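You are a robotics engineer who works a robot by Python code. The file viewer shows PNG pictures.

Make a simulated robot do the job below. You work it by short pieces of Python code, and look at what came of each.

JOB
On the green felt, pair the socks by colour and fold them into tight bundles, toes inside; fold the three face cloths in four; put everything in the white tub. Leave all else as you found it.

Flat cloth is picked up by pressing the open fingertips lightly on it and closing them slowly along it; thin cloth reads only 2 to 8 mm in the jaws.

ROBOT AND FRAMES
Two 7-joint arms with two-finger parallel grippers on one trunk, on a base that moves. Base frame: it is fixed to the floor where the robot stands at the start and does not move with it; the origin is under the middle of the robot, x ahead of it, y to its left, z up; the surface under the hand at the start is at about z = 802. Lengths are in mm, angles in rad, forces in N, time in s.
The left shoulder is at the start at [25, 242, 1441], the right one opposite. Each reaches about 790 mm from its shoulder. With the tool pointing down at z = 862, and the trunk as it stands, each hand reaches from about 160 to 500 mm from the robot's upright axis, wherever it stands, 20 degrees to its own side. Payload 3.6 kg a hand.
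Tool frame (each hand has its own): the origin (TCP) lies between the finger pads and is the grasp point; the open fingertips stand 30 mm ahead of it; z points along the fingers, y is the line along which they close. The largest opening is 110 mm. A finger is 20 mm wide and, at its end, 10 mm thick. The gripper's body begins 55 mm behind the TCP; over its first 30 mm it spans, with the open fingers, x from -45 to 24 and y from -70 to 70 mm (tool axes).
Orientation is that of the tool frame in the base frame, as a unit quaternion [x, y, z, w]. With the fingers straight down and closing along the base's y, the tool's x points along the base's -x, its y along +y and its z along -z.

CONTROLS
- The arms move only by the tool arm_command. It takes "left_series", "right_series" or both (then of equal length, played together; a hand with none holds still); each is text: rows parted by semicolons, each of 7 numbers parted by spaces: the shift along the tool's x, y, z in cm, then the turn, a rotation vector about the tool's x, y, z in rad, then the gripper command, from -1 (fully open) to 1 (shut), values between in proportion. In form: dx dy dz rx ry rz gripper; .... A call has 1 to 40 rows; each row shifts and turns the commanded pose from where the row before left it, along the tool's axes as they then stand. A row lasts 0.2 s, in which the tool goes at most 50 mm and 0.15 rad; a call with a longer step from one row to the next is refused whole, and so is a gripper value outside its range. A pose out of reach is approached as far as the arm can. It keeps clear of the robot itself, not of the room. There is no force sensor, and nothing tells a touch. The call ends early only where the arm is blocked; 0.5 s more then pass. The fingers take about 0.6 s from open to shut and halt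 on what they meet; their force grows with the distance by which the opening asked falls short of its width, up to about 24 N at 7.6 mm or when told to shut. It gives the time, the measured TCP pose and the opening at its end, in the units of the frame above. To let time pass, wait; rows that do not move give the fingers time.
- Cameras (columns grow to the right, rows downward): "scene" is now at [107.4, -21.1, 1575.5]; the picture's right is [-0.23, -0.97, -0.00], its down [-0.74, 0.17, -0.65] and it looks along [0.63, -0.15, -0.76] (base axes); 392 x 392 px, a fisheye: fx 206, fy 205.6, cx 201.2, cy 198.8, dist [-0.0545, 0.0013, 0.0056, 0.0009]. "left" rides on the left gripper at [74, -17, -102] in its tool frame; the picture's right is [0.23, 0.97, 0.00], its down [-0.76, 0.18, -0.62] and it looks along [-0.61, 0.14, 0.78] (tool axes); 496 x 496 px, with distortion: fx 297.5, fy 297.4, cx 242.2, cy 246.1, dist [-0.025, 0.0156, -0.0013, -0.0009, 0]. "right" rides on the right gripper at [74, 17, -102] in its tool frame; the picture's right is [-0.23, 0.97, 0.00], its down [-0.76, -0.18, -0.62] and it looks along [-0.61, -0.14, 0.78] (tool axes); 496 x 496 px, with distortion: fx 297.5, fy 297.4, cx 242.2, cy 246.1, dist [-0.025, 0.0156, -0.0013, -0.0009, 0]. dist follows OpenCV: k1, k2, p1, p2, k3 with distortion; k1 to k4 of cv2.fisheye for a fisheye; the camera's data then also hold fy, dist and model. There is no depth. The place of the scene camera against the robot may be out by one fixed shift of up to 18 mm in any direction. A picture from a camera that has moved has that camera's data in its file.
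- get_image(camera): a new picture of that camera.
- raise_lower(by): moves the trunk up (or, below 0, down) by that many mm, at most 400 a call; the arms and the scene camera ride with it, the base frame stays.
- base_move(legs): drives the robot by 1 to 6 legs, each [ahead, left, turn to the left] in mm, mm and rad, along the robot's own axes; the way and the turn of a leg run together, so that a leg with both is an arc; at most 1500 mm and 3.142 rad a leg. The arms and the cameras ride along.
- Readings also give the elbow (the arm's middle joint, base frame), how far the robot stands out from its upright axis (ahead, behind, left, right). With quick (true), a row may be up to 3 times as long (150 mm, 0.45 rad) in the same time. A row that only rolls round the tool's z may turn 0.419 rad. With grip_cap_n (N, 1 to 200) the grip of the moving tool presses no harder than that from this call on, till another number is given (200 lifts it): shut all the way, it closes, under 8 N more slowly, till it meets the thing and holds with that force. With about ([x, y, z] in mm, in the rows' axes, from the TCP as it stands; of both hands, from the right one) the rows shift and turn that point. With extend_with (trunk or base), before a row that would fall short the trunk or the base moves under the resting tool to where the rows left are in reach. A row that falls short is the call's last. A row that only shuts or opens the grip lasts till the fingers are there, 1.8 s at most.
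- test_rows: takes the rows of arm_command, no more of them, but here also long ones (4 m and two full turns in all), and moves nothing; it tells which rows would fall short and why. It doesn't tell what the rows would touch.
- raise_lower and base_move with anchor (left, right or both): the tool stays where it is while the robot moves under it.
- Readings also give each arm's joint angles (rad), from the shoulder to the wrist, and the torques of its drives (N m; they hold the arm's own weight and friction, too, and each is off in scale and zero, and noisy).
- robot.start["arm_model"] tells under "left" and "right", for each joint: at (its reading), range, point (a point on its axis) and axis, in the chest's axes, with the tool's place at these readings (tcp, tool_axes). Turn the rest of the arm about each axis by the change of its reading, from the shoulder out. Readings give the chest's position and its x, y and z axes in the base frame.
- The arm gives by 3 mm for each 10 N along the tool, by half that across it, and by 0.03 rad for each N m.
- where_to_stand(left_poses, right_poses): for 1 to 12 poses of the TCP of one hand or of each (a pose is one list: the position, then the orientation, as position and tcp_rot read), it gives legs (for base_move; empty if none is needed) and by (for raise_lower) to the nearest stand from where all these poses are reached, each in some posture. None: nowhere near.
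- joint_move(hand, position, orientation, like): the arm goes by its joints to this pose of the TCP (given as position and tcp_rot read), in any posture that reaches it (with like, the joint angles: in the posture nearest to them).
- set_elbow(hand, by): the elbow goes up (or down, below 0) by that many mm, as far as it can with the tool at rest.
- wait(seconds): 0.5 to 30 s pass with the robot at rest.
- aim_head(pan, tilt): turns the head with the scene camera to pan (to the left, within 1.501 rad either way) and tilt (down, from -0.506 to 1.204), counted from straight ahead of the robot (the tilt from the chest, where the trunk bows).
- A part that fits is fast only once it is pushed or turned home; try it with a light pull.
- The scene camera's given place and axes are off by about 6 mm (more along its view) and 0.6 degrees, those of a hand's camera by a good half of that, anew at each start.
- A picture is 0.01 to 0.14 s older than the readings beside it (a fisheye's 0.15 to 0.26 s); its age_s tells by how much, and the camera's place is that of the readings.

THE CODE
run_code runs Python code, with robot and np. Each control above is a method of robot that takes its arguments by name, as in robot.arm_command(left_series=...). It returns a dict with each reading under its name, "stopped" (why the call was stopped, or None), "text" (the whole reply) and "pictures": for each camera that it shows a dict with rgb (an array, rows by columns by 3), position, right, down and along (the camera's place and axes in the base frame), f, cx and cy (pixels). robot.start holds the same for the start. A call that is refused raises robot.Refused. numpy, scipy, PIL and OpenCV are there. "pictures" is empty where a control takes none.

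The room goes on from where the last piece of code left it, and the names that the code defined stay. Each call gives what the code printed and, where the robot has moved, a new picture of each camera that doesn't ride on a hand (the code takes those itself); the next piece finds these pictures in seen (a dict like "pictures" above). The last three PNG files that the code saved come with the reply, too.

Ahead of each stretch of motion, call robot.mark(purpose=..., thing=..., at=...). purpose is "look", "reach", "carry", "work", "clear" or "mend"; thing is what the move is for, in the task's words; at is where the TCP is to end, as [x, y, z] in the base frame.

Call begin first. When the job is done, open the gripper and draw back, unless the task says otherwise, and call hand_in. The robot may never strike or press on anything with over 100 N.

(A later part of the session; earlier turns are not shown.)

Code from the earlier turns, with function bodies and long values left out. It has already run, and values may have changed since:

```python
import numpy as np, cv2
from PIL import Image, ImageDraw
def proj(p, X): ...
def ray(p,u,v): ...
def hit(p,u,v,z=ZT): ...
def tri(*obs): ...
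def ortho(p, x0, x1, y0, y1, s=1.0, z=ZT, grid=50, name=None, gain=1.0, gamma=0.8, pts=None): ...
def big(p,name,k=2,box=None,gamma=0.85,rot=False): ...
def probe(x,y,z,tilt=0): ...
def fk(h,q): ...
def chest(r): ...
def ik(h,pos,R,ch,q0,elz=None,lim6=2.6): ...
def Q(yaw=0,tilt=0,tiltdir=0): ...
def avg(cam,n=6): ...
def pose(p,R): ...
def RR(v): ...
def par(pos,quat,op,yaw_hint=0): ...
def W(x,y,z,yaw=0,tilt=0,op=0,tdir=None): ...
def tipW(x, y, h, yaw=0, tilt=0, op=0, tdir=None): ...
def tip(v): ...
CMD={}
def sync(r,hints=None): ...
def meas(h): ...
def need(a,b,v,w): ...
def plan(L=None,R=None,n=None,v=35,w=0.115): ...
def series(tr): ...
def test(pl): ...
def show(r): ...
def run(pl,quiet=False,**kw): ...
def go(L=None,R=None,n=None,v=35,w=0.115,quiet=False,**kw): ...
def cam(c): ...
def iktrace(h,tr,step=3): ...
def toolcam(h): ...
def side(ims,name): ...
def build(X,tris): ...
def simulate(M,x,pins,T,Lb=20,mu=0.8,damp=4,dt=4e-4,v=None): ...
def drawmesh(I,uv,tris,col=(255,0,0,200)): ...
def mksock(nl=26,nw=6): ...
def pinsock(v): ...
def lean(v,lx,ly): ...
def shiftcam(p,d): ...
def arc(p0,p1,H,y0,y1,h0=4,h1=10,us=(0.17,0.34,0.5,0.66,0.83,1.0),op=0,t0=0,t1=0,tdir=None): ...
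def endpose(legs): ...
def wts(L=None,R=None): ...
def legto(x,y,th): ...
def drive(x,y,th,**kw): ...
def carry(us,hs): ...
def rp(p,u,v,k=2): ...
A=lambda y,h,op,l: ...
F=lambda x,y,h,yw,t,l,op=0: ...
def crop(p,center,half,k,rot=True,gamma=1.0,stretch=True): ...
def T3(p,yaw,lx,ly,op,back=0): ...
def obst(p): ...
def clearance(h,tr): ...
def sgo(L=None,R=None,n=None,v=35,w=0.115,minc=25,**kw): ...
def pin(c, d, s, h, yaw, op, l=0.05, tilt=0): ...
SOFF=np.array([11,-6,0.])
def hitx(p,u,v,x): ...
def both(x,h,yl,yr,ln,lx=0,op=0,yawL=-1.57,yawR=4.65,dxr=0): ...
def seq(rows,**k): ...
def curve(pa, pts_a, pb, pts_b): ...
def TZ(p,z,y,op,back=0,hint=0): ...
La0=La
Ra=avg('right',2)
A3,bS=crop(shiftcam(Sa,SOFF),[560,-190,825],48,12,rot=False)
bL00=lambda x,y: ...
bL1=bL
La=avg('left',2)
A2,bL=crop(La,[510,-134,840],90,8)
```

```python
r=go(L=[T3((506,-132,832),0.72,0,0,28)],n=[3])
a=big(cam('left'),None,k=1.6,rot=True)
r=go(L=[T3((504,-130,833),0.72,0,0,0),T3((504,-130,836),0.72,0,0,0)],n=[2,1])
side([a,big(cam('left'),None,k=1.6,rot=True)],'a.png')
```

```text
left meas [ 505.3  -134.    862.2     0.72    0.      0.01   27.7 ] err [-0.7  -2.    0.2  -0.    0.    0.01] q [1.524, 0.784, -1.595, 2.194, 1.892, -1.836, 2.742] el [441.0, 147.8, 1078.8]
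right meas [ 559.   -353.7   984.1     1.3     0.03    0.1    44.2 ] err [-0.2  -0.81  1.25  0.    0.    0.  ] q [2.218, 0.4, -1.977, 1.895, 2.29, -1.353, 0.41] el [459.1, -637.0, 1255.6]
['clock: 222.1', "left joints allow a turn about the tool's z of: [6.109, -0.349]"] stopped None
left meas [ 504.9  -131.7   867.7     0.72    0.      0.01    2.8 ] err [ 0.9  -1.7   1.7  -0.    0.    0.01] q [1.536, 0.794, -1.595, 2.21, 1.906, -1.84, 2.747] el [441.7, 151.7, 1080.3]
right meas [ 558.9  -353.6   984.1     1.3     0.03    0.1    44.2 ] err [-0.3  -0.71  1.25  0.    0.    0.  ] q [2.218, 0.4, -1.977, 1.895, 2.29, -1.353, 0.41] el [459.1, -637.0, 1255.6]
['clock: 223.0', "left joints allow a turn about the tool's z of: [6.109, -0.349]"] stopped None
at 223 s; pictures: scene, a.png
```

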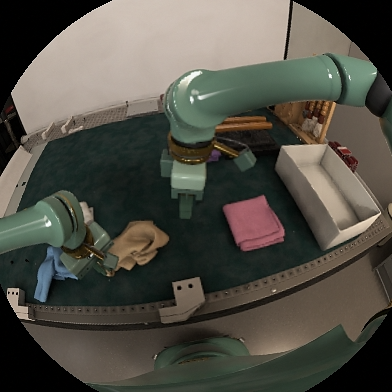

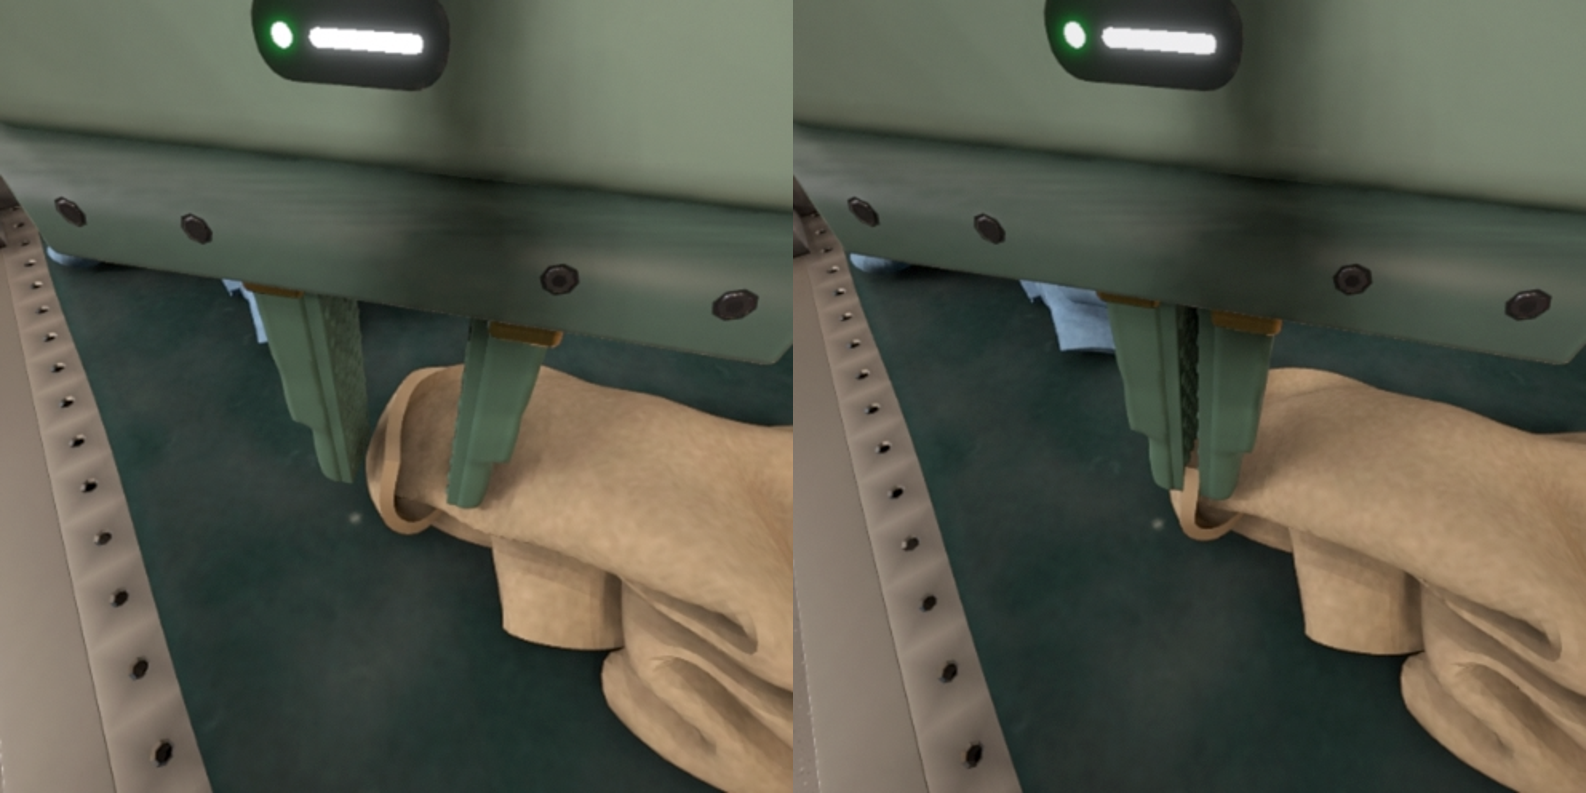

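```python
robot.mark(purpose="work",thing="tan cloth: open it out",at=[590,-85,1000])
r=sgo(L=[T3((510,-112,880),0.35,0,0,0),T3((555,-92,940),-0.4,0,-0.1,0),T3((595,-88,970),-1.1,0,-0.2,0)],v=28)
Ra=avg('right',2); La=avg('left',2); Sa=avg('scene',6)
side([big(La,None,k=1.6,rot=True),big(Ra,None,k=1.6,rot=True)],'b.png')
A3,bS=crop(shiftcam(Sa,SOFF),[570,-190,845],70,8,rot=False); A3.save('c.png')
```

```text
18 rows: every row is in reach
left arm clearance (151, 0, array([ 504., -130., 1056.]))
left meas [ 595.7  -83.2 1000.7   -1.1    0.    -0.2    2.8] err [ 0.7  -1.16  1.3  -0.    0.    0.  ] q [1.496, 0.869, -1.063, 1.902, 2.361, -2.161, 0.682] el [423.6, 166.7, 1093.0]
right meas [ 559.   -353.6   984.1     1.3     0.03    0.1    44.2 ] err [-0.2  -0.71  1.25  0.    0.    0.  ] q [2.21, 0.398, -1.979, 1.894, 2.283, -1.347, 0.407] el [458.5, -636.8, 1255.8]
['clock: 227.1', "left joints allow a turn about the tool's z of: [4.189, -2.618]"] stopped None
at 227 s; pictures: scene, b.png, c.png
```

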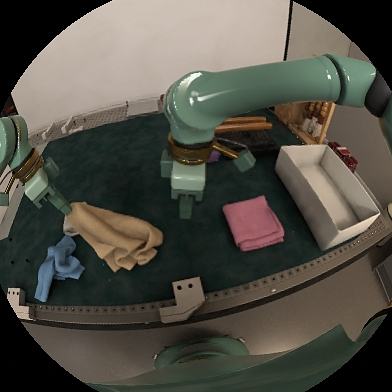

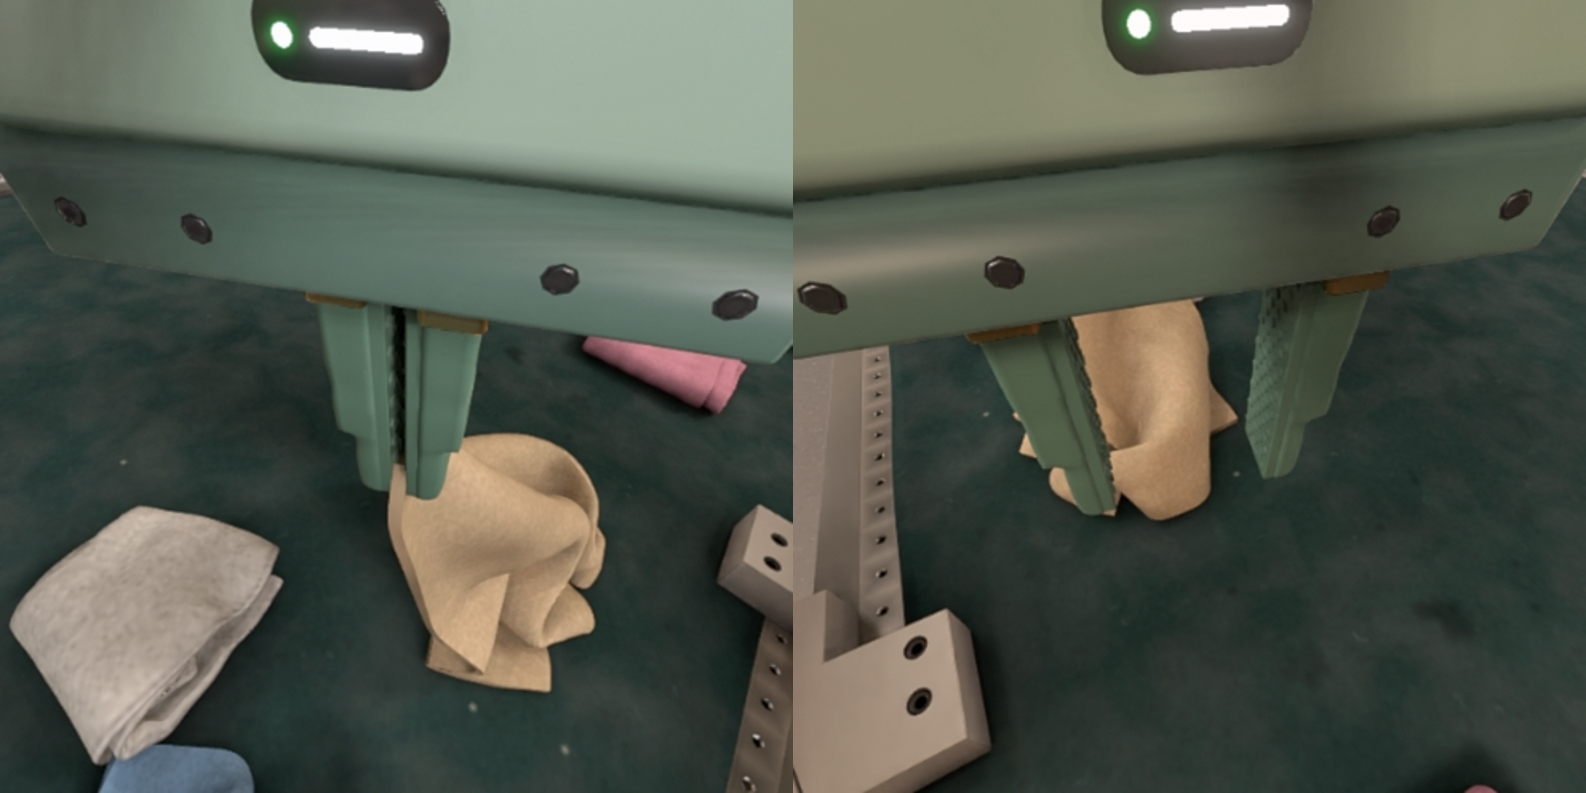

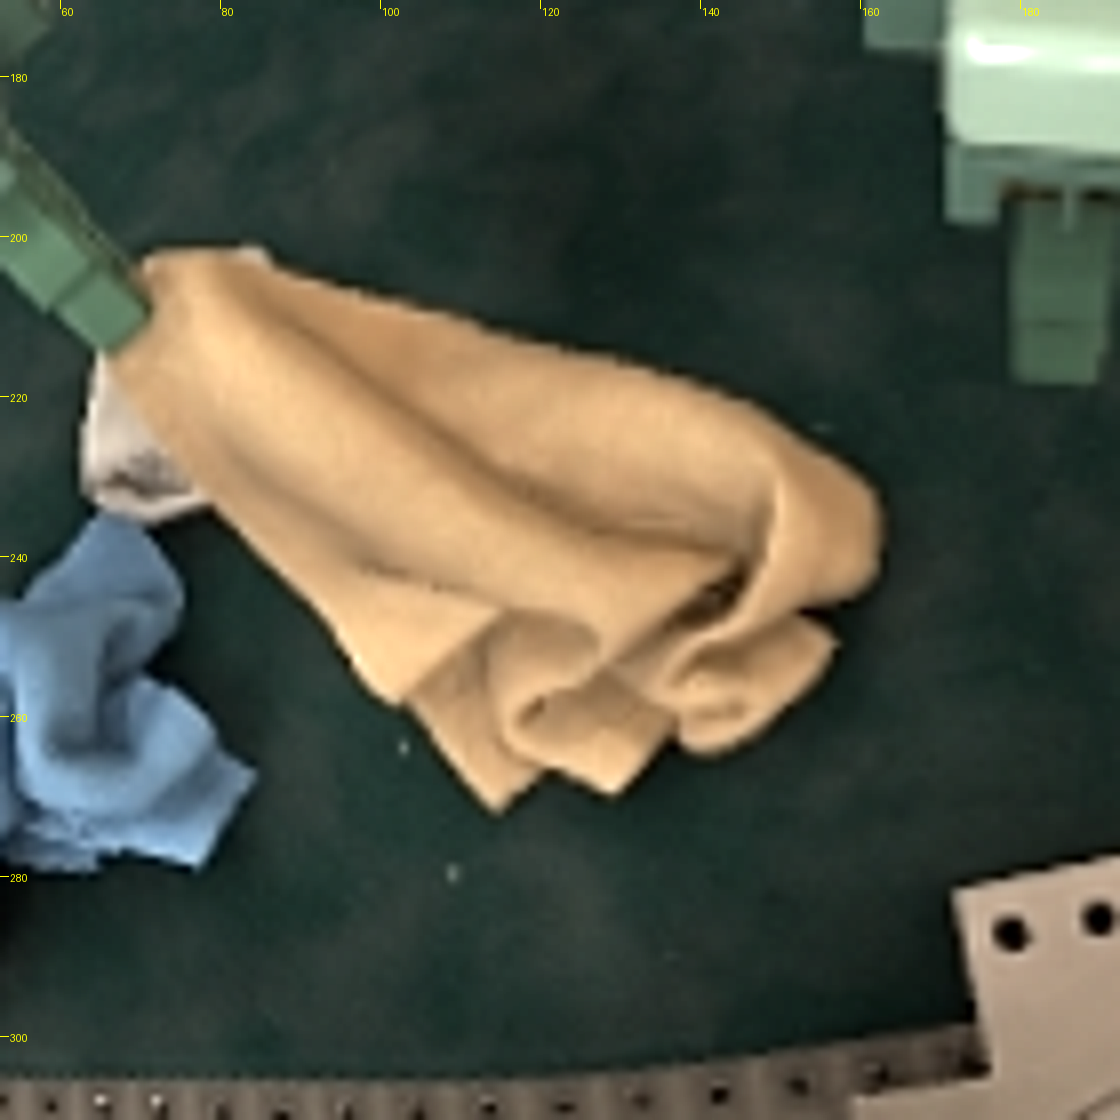

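```python
Ra=avg('right',4); La=avg('left',4); Sa=shiftcam(avg('scene',6),SOFF)
print(CMD, tip(CMD['left']), tip(CMD['right']))
print(Ra['position'],La['position'],Sa['position'])
side([big(Ra,None,1.6,rot=True),big(La,None,1.6,rot=True)],'a.png')
I,bs=crop(Sa,(580,-200,830),75,6,rot=False); I.save('b.png')
big(Sa,'c.png',2.5)
```

```text
{'left': array([595.  , -82.04, 999.4 ,  -1.1 ,   0.  ,  -0.2 ,   0.  ]), 'right': array([ 559.2 , -352.89,  982.85,    1.3 ,    0.03,    0.1 ,   44.  ])} [595. -88. 970.] [ 560. -350.  953.]
[ 520.4 -430.7 1077.7] [ 547.    -5.8 1087.6] [ 306.5 -318.2 1271.9]
at 227 s; pictures: a.png, b.png, c.png
```

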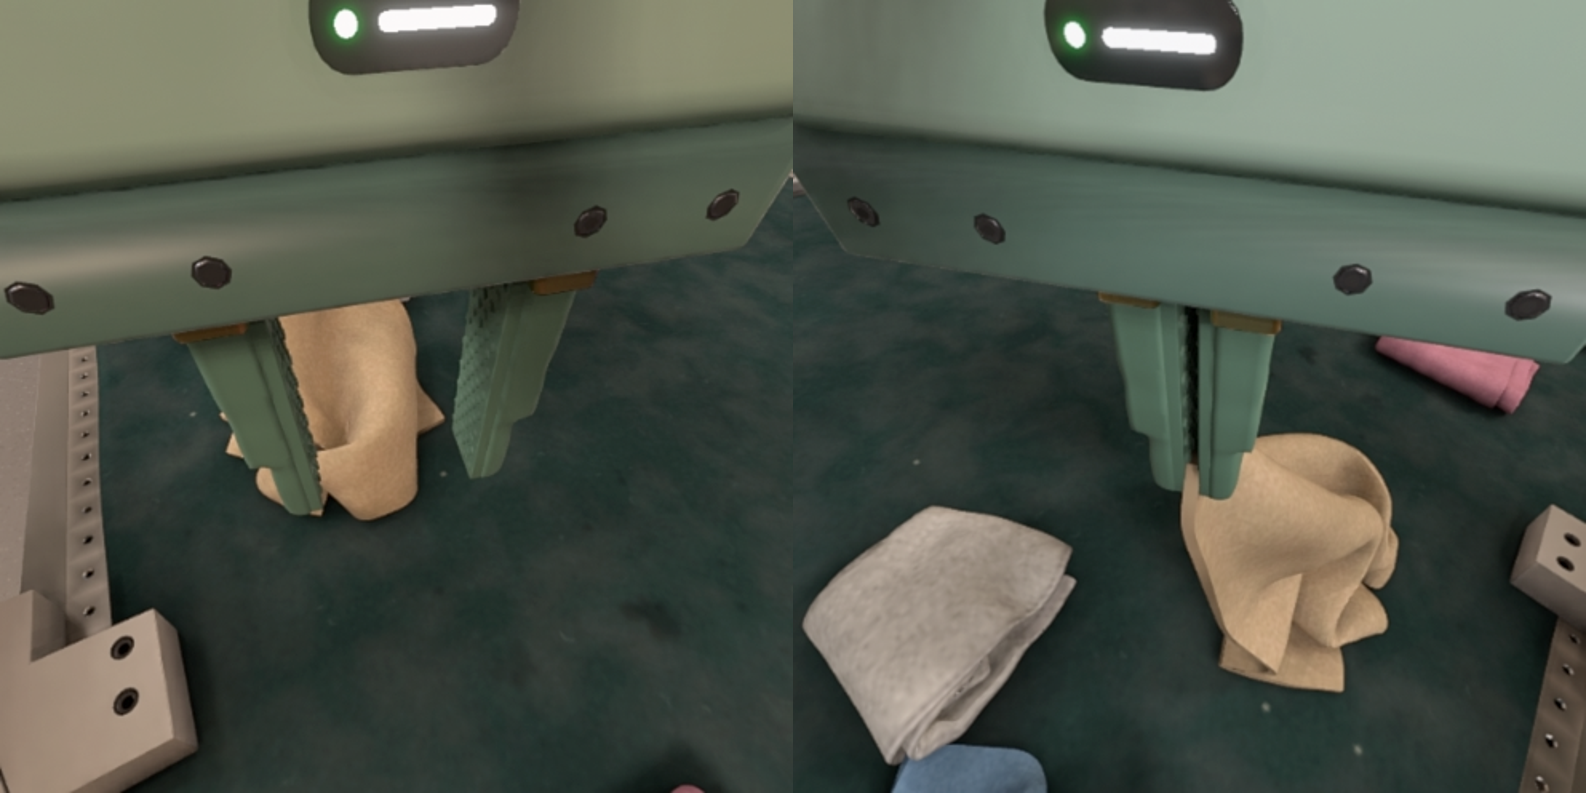

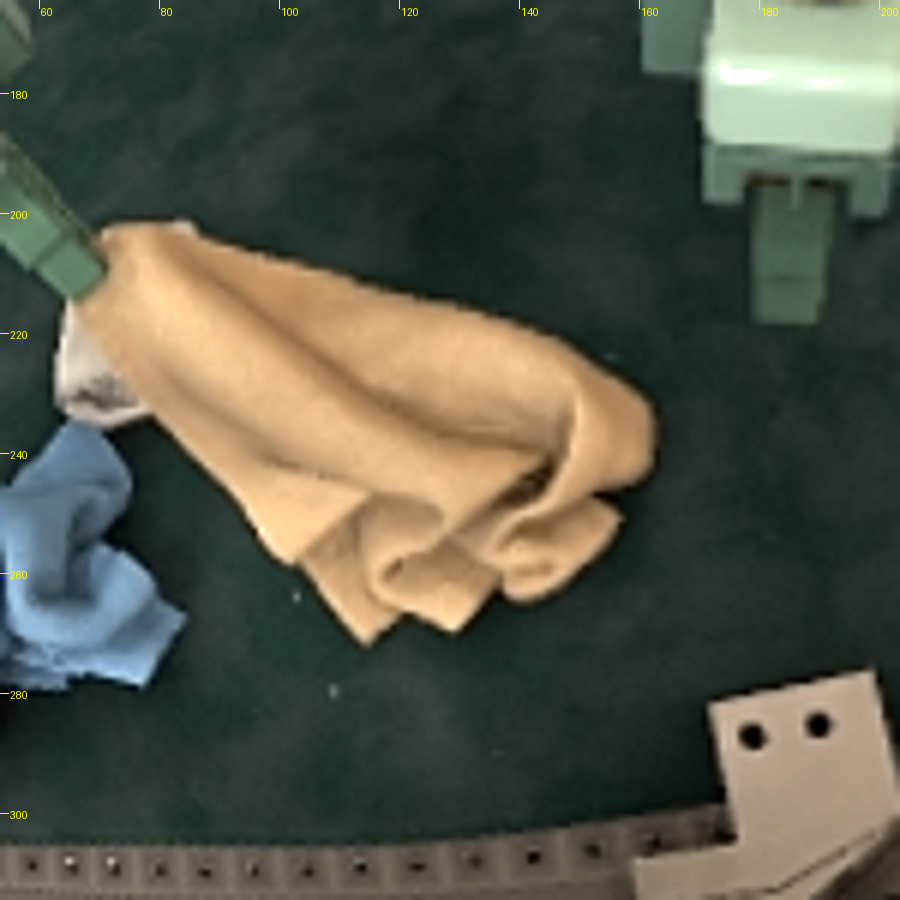

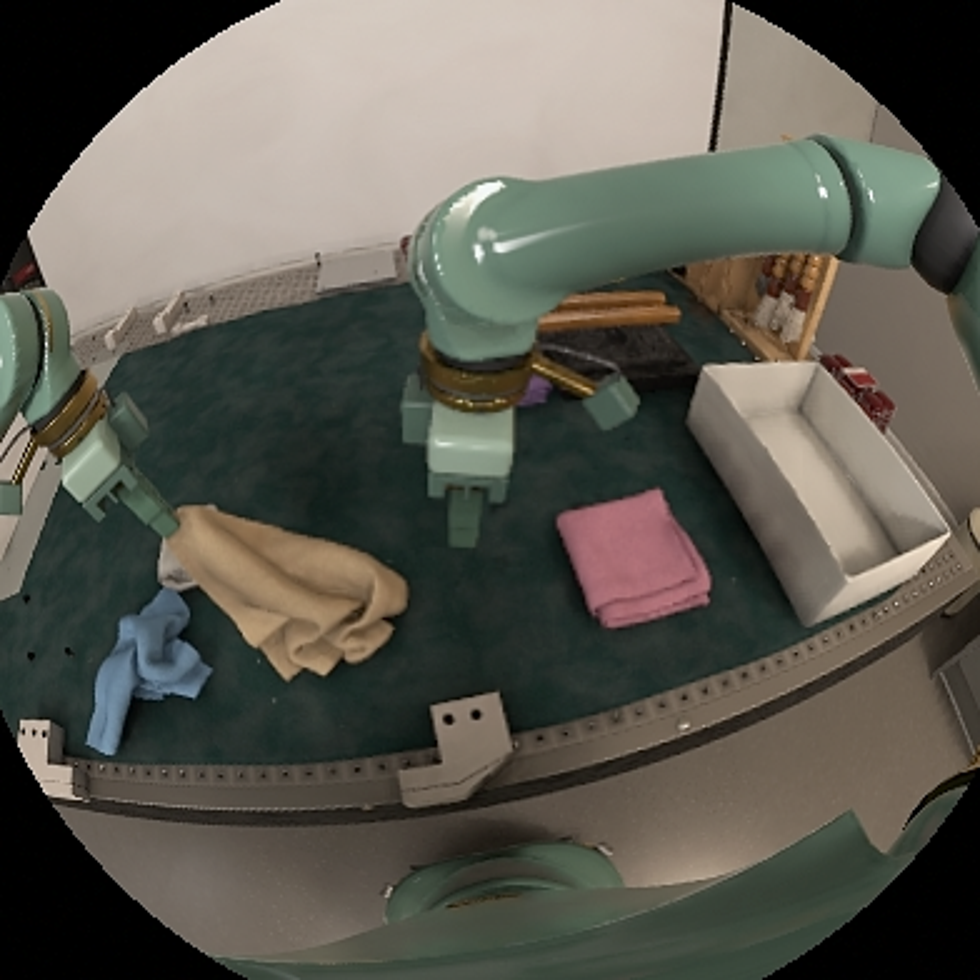

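```python
print(hit(*rp(Ra,444,417,1.6),805), hit(*rp(Ra,418,380,1.6),805), hit(*rp(Ra,419,434,1.6),805))
I1,b1=crop(Ra,(600,-230,820),75,6); I2,b2=crop(La,(570,-170,830),110,4.1)
side([I1,I2],'a.png')
ortho(Ra,450,750,-400,-80,s=2.5,z=805,name='b.png')
ortho(La,450,750,-350,-30,s=2.5,z=805,name='c.png')
```

```text
[ 658.58 -225.12  805.  ] [ 661.61 -179.05  805.  ] [ 633.37 -230.51  805.  ]
at 227 s; pictures: a.png, b.png, c.png
```

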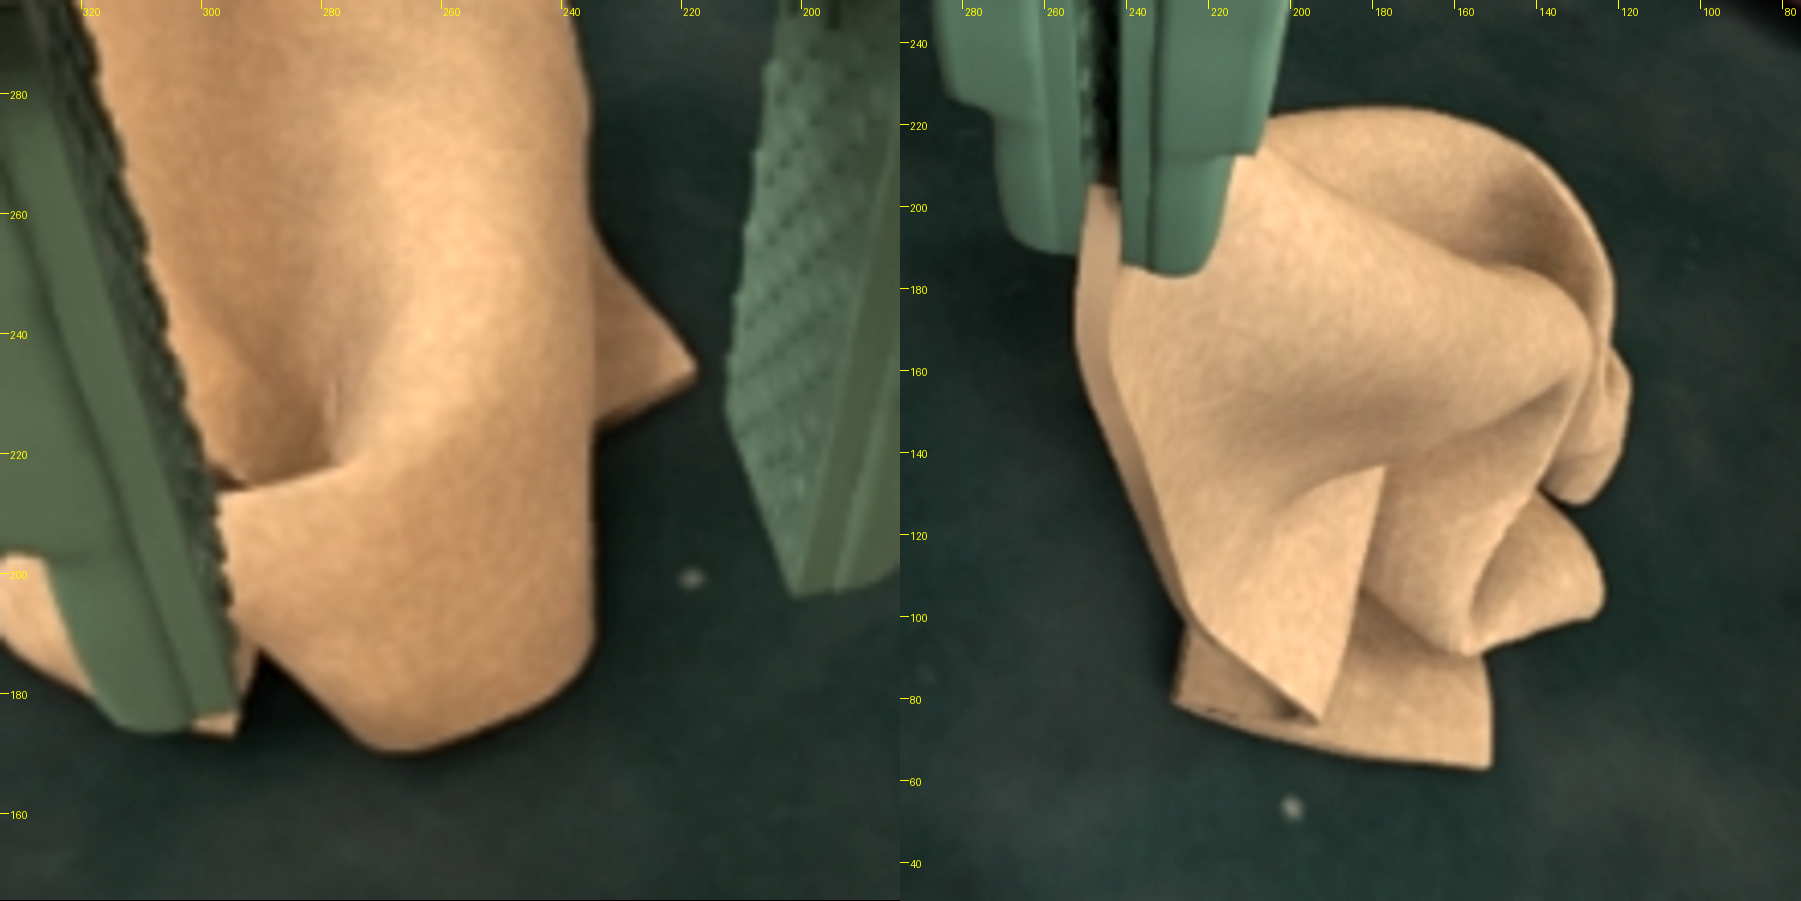

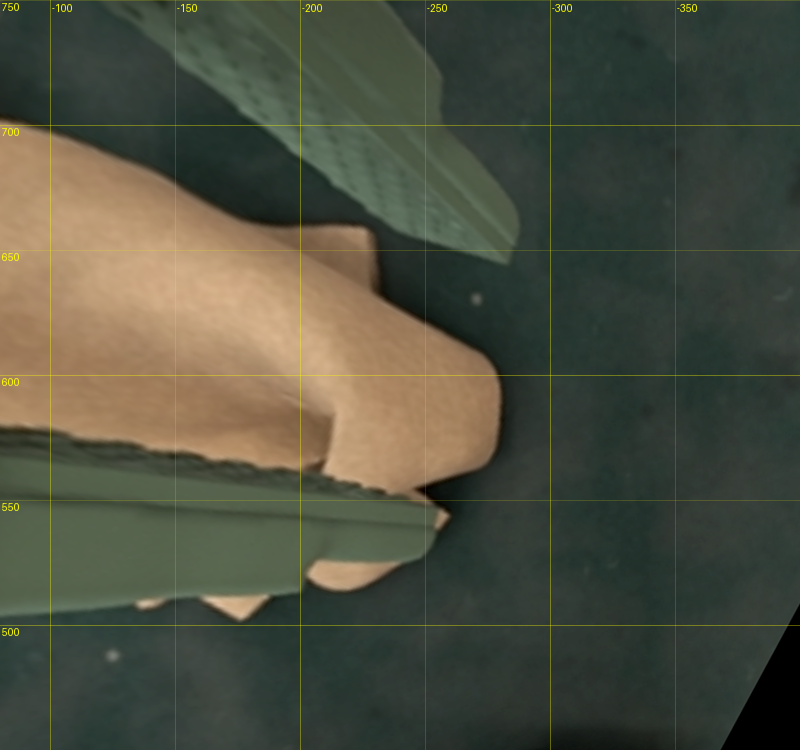

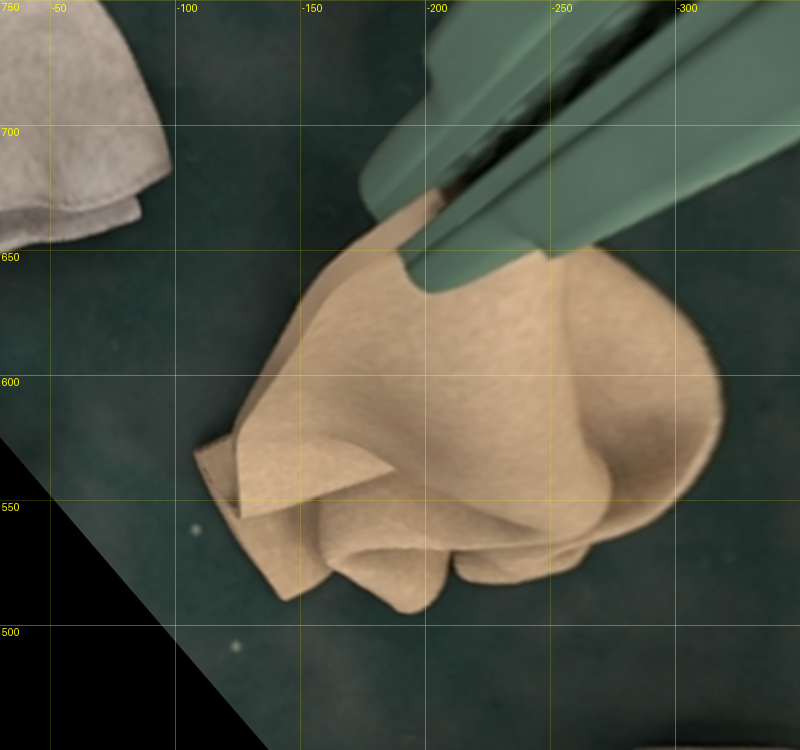

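```python
o=np.array(Ra['position']); n_=np.cross(ray(Ra,235.5,280),ray(Ra,235,200)); n_/=np.linalg.norm(n_)
for px in [(200,235),(300,265),(400,292),(480,312),(550,340),(600,372),(640,398),(655,440)]:
    p,u,v=bs(*px); d=ray(p,u,v); s=np.array(p['position']); t=((o-s)@n_)/(d@n_); X=s+t*d
    print(px,X,proj(Ra,X)[0],proj(La,X)[0])
for px in [(1270,118),(1380,106),(1480,125),(1550,170),(1600,240),(1613,300)]:
    p,u,v=b2(px[0]-900,px[1]); d=ray(p,u,v); s=np.array(p['position']); t=((o-s)@n_)/(d@n_); X=s+t*d
    print('L',px,X)
print('C',hit(*b1(696,370),806),hit(*b1(595,232),806),hit(*b1(597,425),806))
print('B',hit(*b2(1491-900,768),805), hit(*bs(368,645),805))
```

```text
(200, 235) [720.47 -70.3  848.63] [235.83 334.54] [375.66 183.68]
(300, 265) [ 686.95 -130.56  848.51] [235.67 308.89] [301.07 199.6 ]
(400, 292) [ 657.56 -183.4   849.88] [235.51 281.63] [244.41 212.57]
(480, 312) [ 636.38 -221.48  851.48] [235.36 257.89] [207.7  221.34]
(550, 340) [ 620.34 -250.31  843.47] [235.19 230.68] [184.02 222.04]
(600, 372) [ 610.28 -268.33  827.02] [235.03 205.27] [173.06 216.12]
(640, 398) [ 602.19 -282.83  812.9 ] [234.9  184.06] [165.23 211.32]
(655, 440) [ 601.71 -283.6   775.59] [234.78 165.11] [172.9  193.59]
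L (1270, 118) [ 634.65 -224.6   850.74]
L (1380, 106) [ 616.76 -256.74  845.54]
L (1480, 125) [ 595.95 -294.1   825.36]
L (1550, 170) [ 575.02 -331.63  790.38]
L (1600, 240) [ 550.35 -375.8   732.59]
L (1613, 300) [ 533.49 -405.94  677.72]
C [ 657.7  -227.64  806.  ] [ 659.89 -181.87  806.  ] [ 632.89 -230.46  806.  ]
B [ 509.32 -143.75  805.  ] [ 509.17 -146.12  805.  ]
at 227 s; pictures: none, as the robot has not moved
```

```python
robot.mark(purpose='reach',thing='tan face cloth (second corner)',at=[655,-228,895])
C=np.array([658,-228]); dC=np.array([0.6,-0.8]); yawC=np.arctan2(dC[1],dC[0])+np.pi/2
print(yawC)
Lw=[T3((535,-92,982),-1.2,0,-0.2,0)]
Rw=[pin(C,dC,0,62,yawC,42)]
r=sgo(L=Lw,R=Rw,v=25,n=[7])
Ra=avg('right',4); La=avg('left',3); Sa=shiftcam(avg('scene',4),SOFF)
side([big(Ra,None,1.6,rot=True),big(La,None,1.6,rot=True)],'a.png')
I,bs=crop(Sa,(580,-200,830),75,6,rot=False); I.save('b.png')
ortho(Ra,530,750,-330,-110,s=3.5,z=805,name='c.png')
```

```text
0.6435011087932843
8 rows: every row is in reach
left arm clearance (187, 0, array([ 424.,  170., 1092.]))
right arm clearance (179, 8, array([ 665., -237., 1084.]))
left meas [ 535.3  -86.8 1012.9   -1.2    0.    -0.2    2.8] err [ 0.3  -0.76  1.5  -0.    0.    0.  ] q [1.506, 0.96, -1.04, 2.143, 2.438, -2.149, 0.74] el [404.9, 188.9, 1102.2]
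right meas [ 659.4  -232.8   894.4     0.64   -0.03    0.04   42.8 ] err [ 0.5  -3.6   0.44 -0.   -0.    0.  ] q [1.878, -0.169, -2.014, 0.948, 2.428, -1.491, 0.784] el [494.6, -462.9, 1160.1]
['clock: 229.6', "left joints allow a turn about the tool's z of: [4.189, -2.618]", "right joints allow a turn about the tool's z of: [2.443, -4.014]"] stopped None
at 230 s; pictures: scene, a.png, b.png, c.png
```

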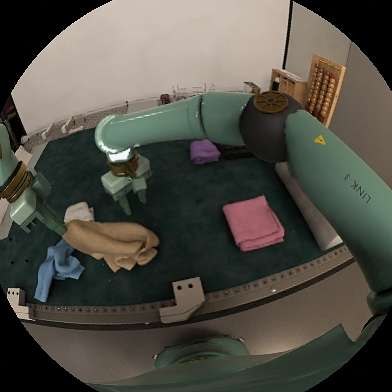

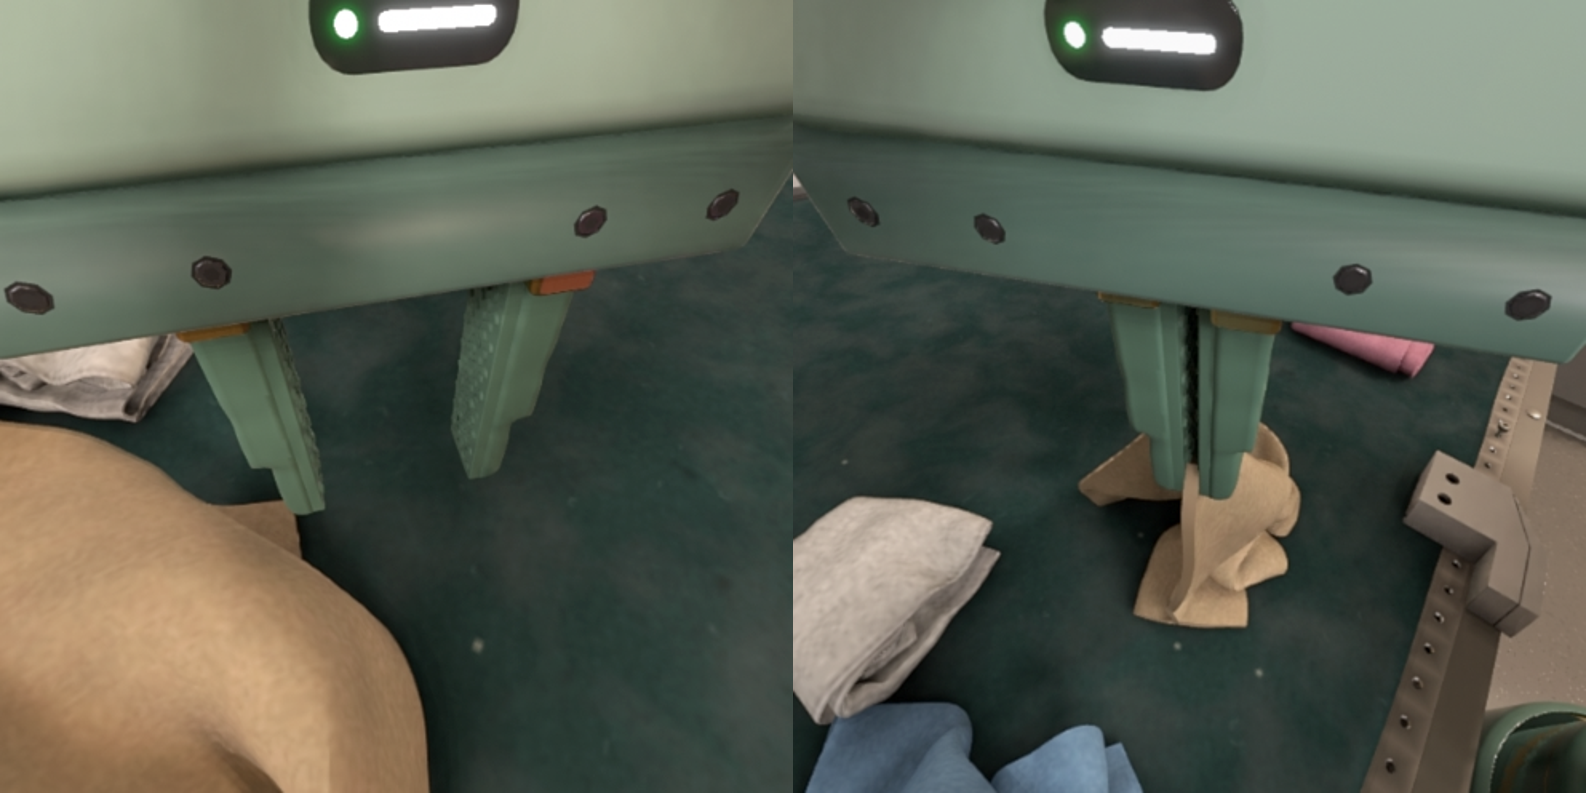

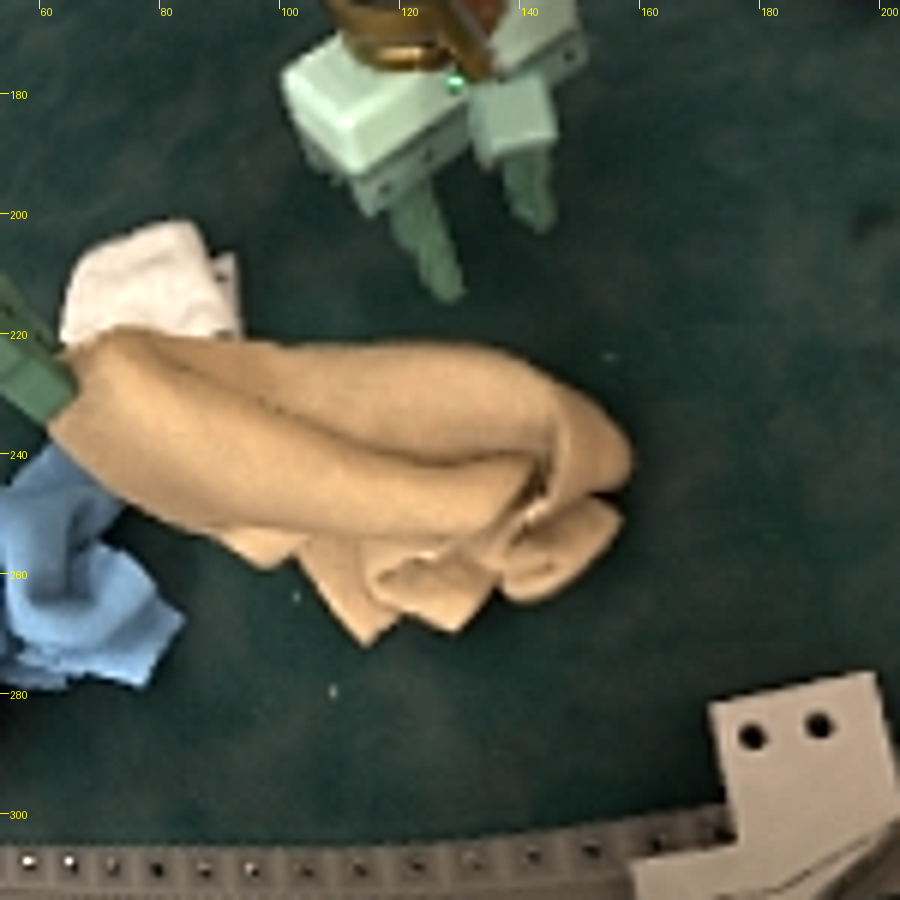

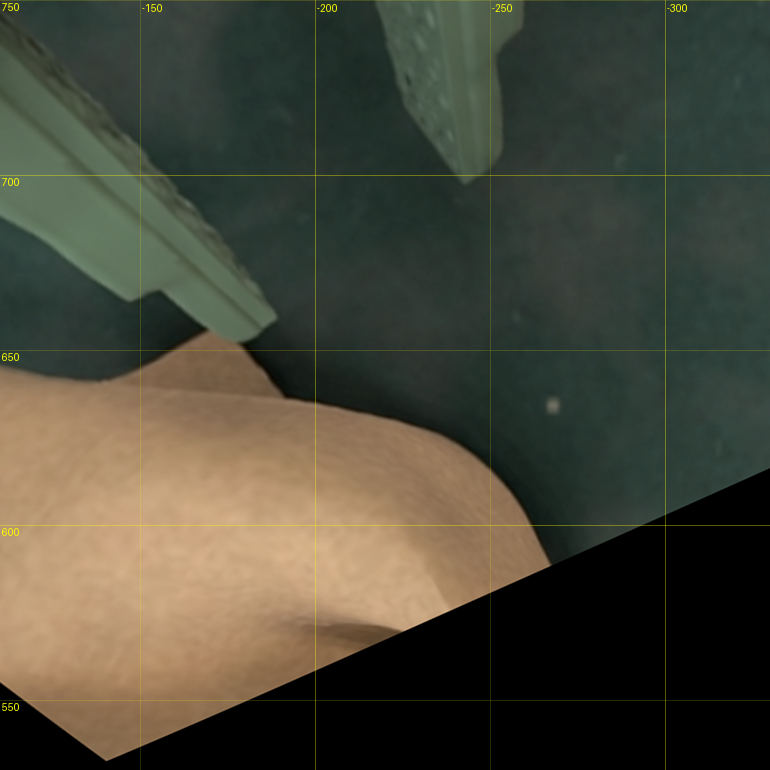

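```python
I1,b1=crop(Ra,(640,-175,805),60,7.5); I2,b2=crop(La,(630,-175,815),60,7.5)
side([I1,I2],'a.png')
ortho(La,530,750,-330,-110,s=3.5,z=805,name='c.png')
```

```text
at 230 s; pictures: a.png, c.png
```

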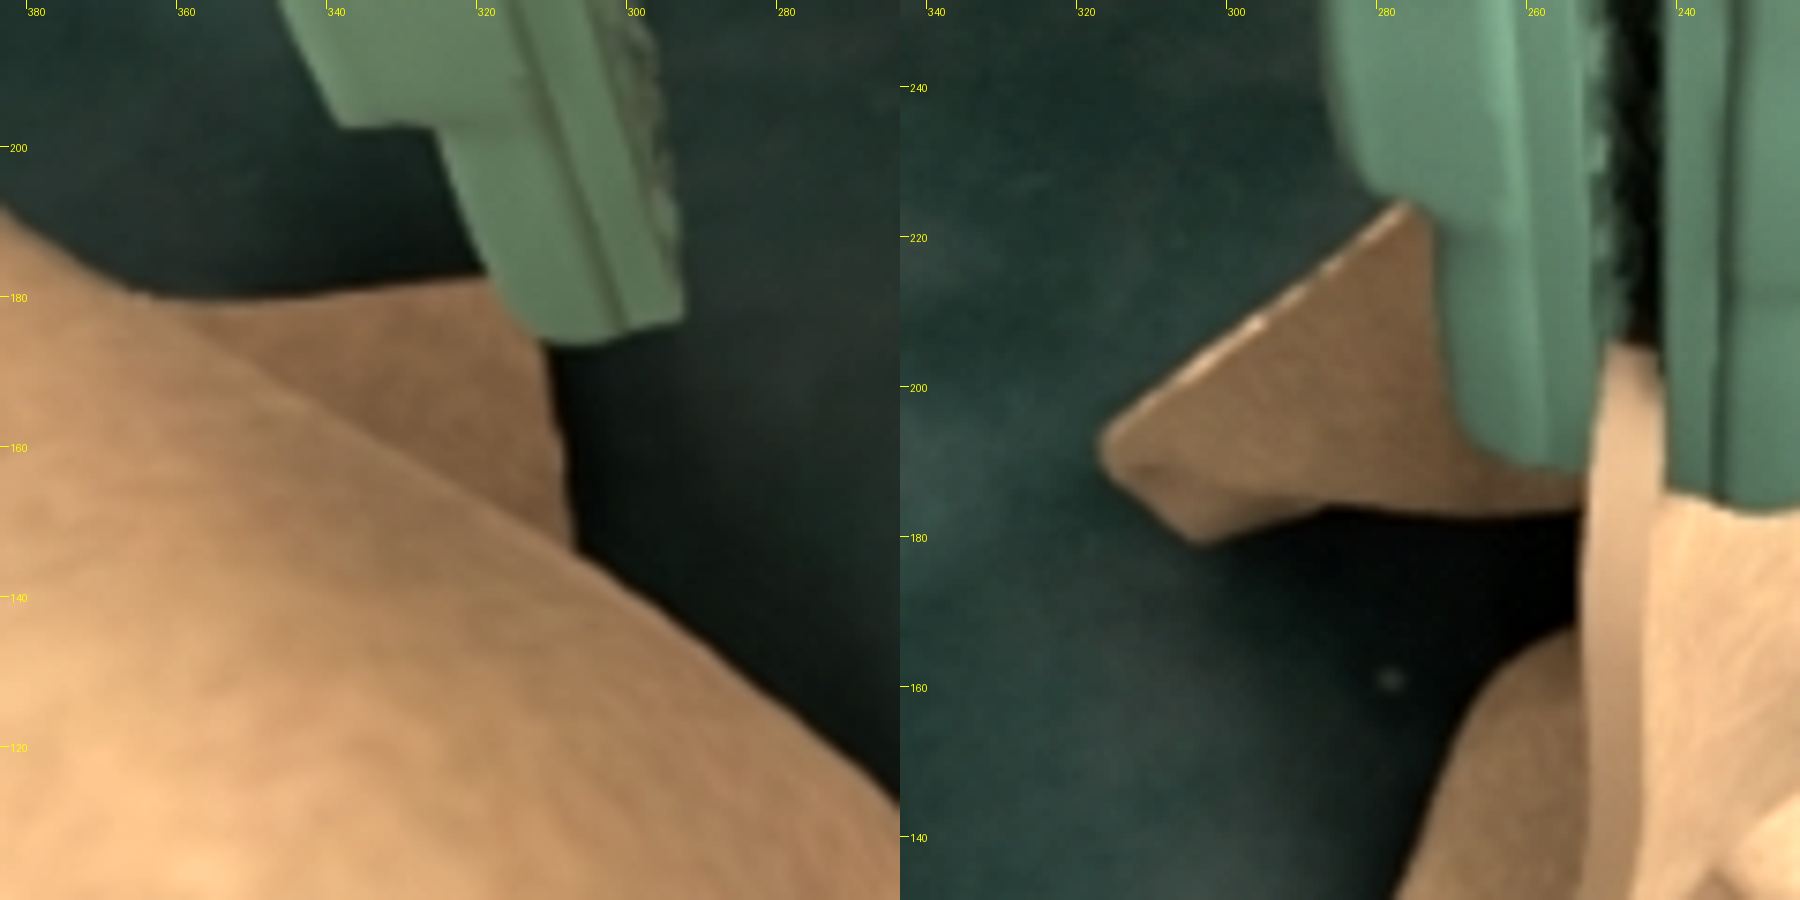

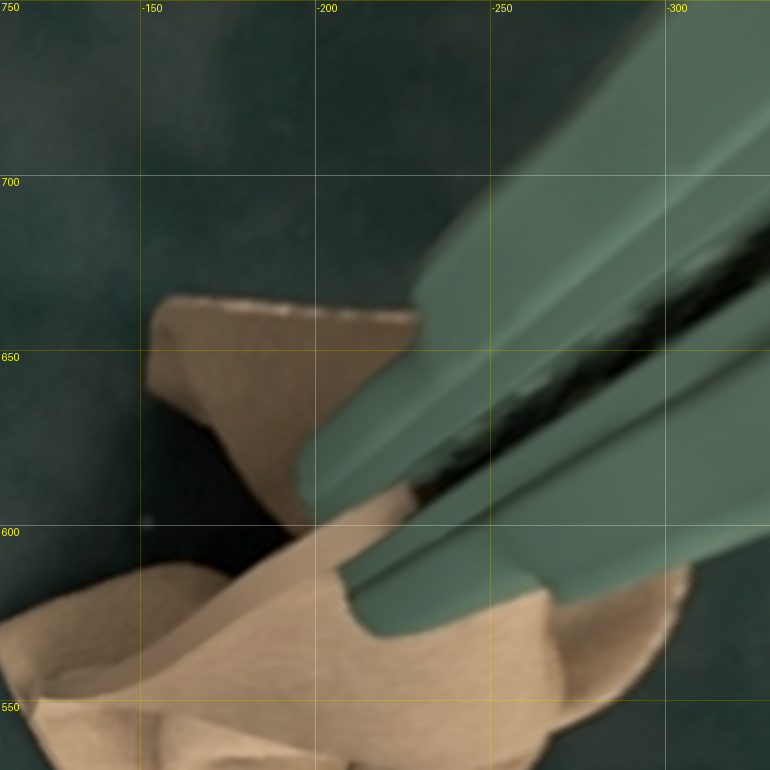

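```python
for q in [(1100,440),(1200,545),(1405,205),(1250,325),(1325,505),(1480,517),(1590,510)]:
    print(q,tri(b1(520,272),b2(q[0]-900,q[1])))
def epi(I,back,p,obs,zs,k,col='red'):
    # draw the ray of obs in crop I
    d=ImageDraw.Draw(I); _,u00,v00=back(0,0); _,u11,v11=back(100,100)
    for z in zs:
        X=hit(*obs,z); u,v=proj(p,X)[0]; x=(u-u00)/(u11-u00)*100; y=(v-v00)/(v11-v00)*100
        d.ellipse([x-3,y-3,x+3,y+3],fill=col); d.text((x+4,y-4),str(z),fill=col)
J1=I1.copy(); J2=I2.copy()
epi(J1,b1,Ra,b2(200,440),range(802,880,10),7.5,'red'); epi(J1,b1,Ra,b2(300,545),range(802,880,10),7.5,'cyan'); epi(J1,b1,Ra,b2(505,205),range(802,920,10),7.5,'yellow');epi(J1,b1,Ra,b2(580,517),range(802,880,10),7.5,'white')
epi(J2,b2,La,b1(520,272),range(802,880,10),7.5,'red'); epi(J2,b2,La,b1(575,550),range(802,880,10),7.5,'cyan'); epi(J2,b2,La,b1(160,298),range(802,900,10),7.5,'yellow')
side([J1,J2],'a.png')
```

```text
(1100, 440) (array([ 666.4 , -164.06,  792.24]), [4.917030057446656, 4.917030057446605])
(1200, 545) (array([ 657.35, -163.77,  782.52]), [6.9458983951964495, 6.945898395196531])
(1405, 205) (array([ 638.82, -195.47,  849.38]), [4.000255077411658, 4.000255077411641])
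(1250, 325) (array([ 652.41, -180.11,  821.14]), [0.33202409300741015, 0.3320240930071653])
(1325, 505) (array([ 645.17, -173.82,  799.96]), [13.192372177788595, 13.192372177788519])
(1480, 517) (array([ 629.89, -181.63,  813.35]), [23.54265772812913, 23.542657728129186])
(1590, 510) (array([ 619.38, -187.55,  825.5 ]), [29.770369127312794, 29.770369127312904])
at 230 s; pictures: a.png
```

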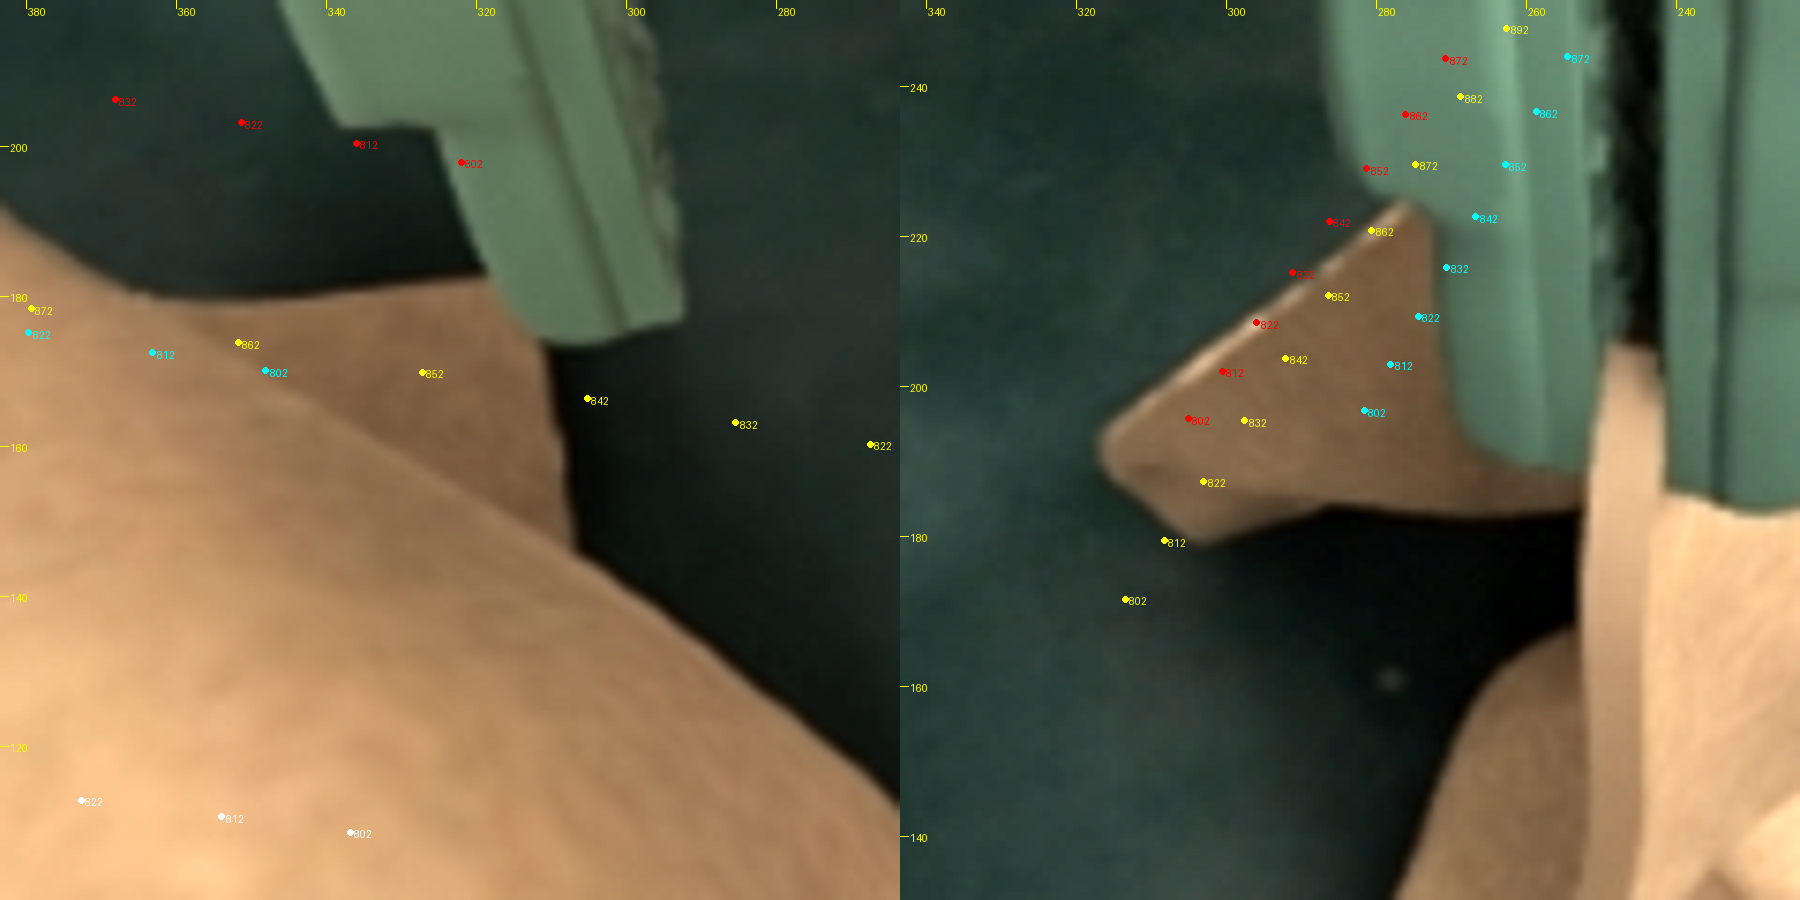

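```python
robot.mark(purpose='work',thing='tan face cloth (draw its second corner out flat)',at=[468,-62,995])
Lw=[T3((500,-75,1022),-1.2,0,-0.2,0),T3((472,-66,1012),-1.2,0,-0.2,0),T3((462,-66,962),-1.2,0,-0.2,0)]
r=sgo(L=Lw,v=20)
Ra=avg('right',4); La=avg('left',3); Sa=shiftcam(avg('scene',4),SOFF)
side([big(Ra,None,1.6,rot=True),big(La,None,1.6,rot=True)],'a.png')
I,bs=crop(Sa,(560,-170,830),75,6,rot=False); I.save('b.png')
ortho(La,450,750,-330,-30,s=3,z=805,name='c.png')
```

```text
8 rows: every row is in reach
left arm clearance (194, 0, array([ 403.,  190., 1099.]))
left meas [461.3 -59.3 993.2  -1.2   0.   -0.2   2.8] err [-0.7   0.74  1.8  -0.    0.    0.  ] q [1.422, 1.203, -1.012, 2.431, 2.396, -1.993, 0.702] el [340.5, 234.7, 1107.1]
right meas [ 659.2  -231.5   895.1     0.64   -0.03    0.04   42.8 ] err [ 0.3  -2.3   1.14  0.    0.   -0.  ] q [1.88, -0.168, -2.014, 0.951, 2.426, -1.489, 0.784] el [493.3, -461.3, 1157.4]
['clock: 231.9', "left joints allow a turn about the tool's z of: [4.189, -2.443]"] stopped None
at 232 s; pictures: scene, a.png, b.png, c.png
```

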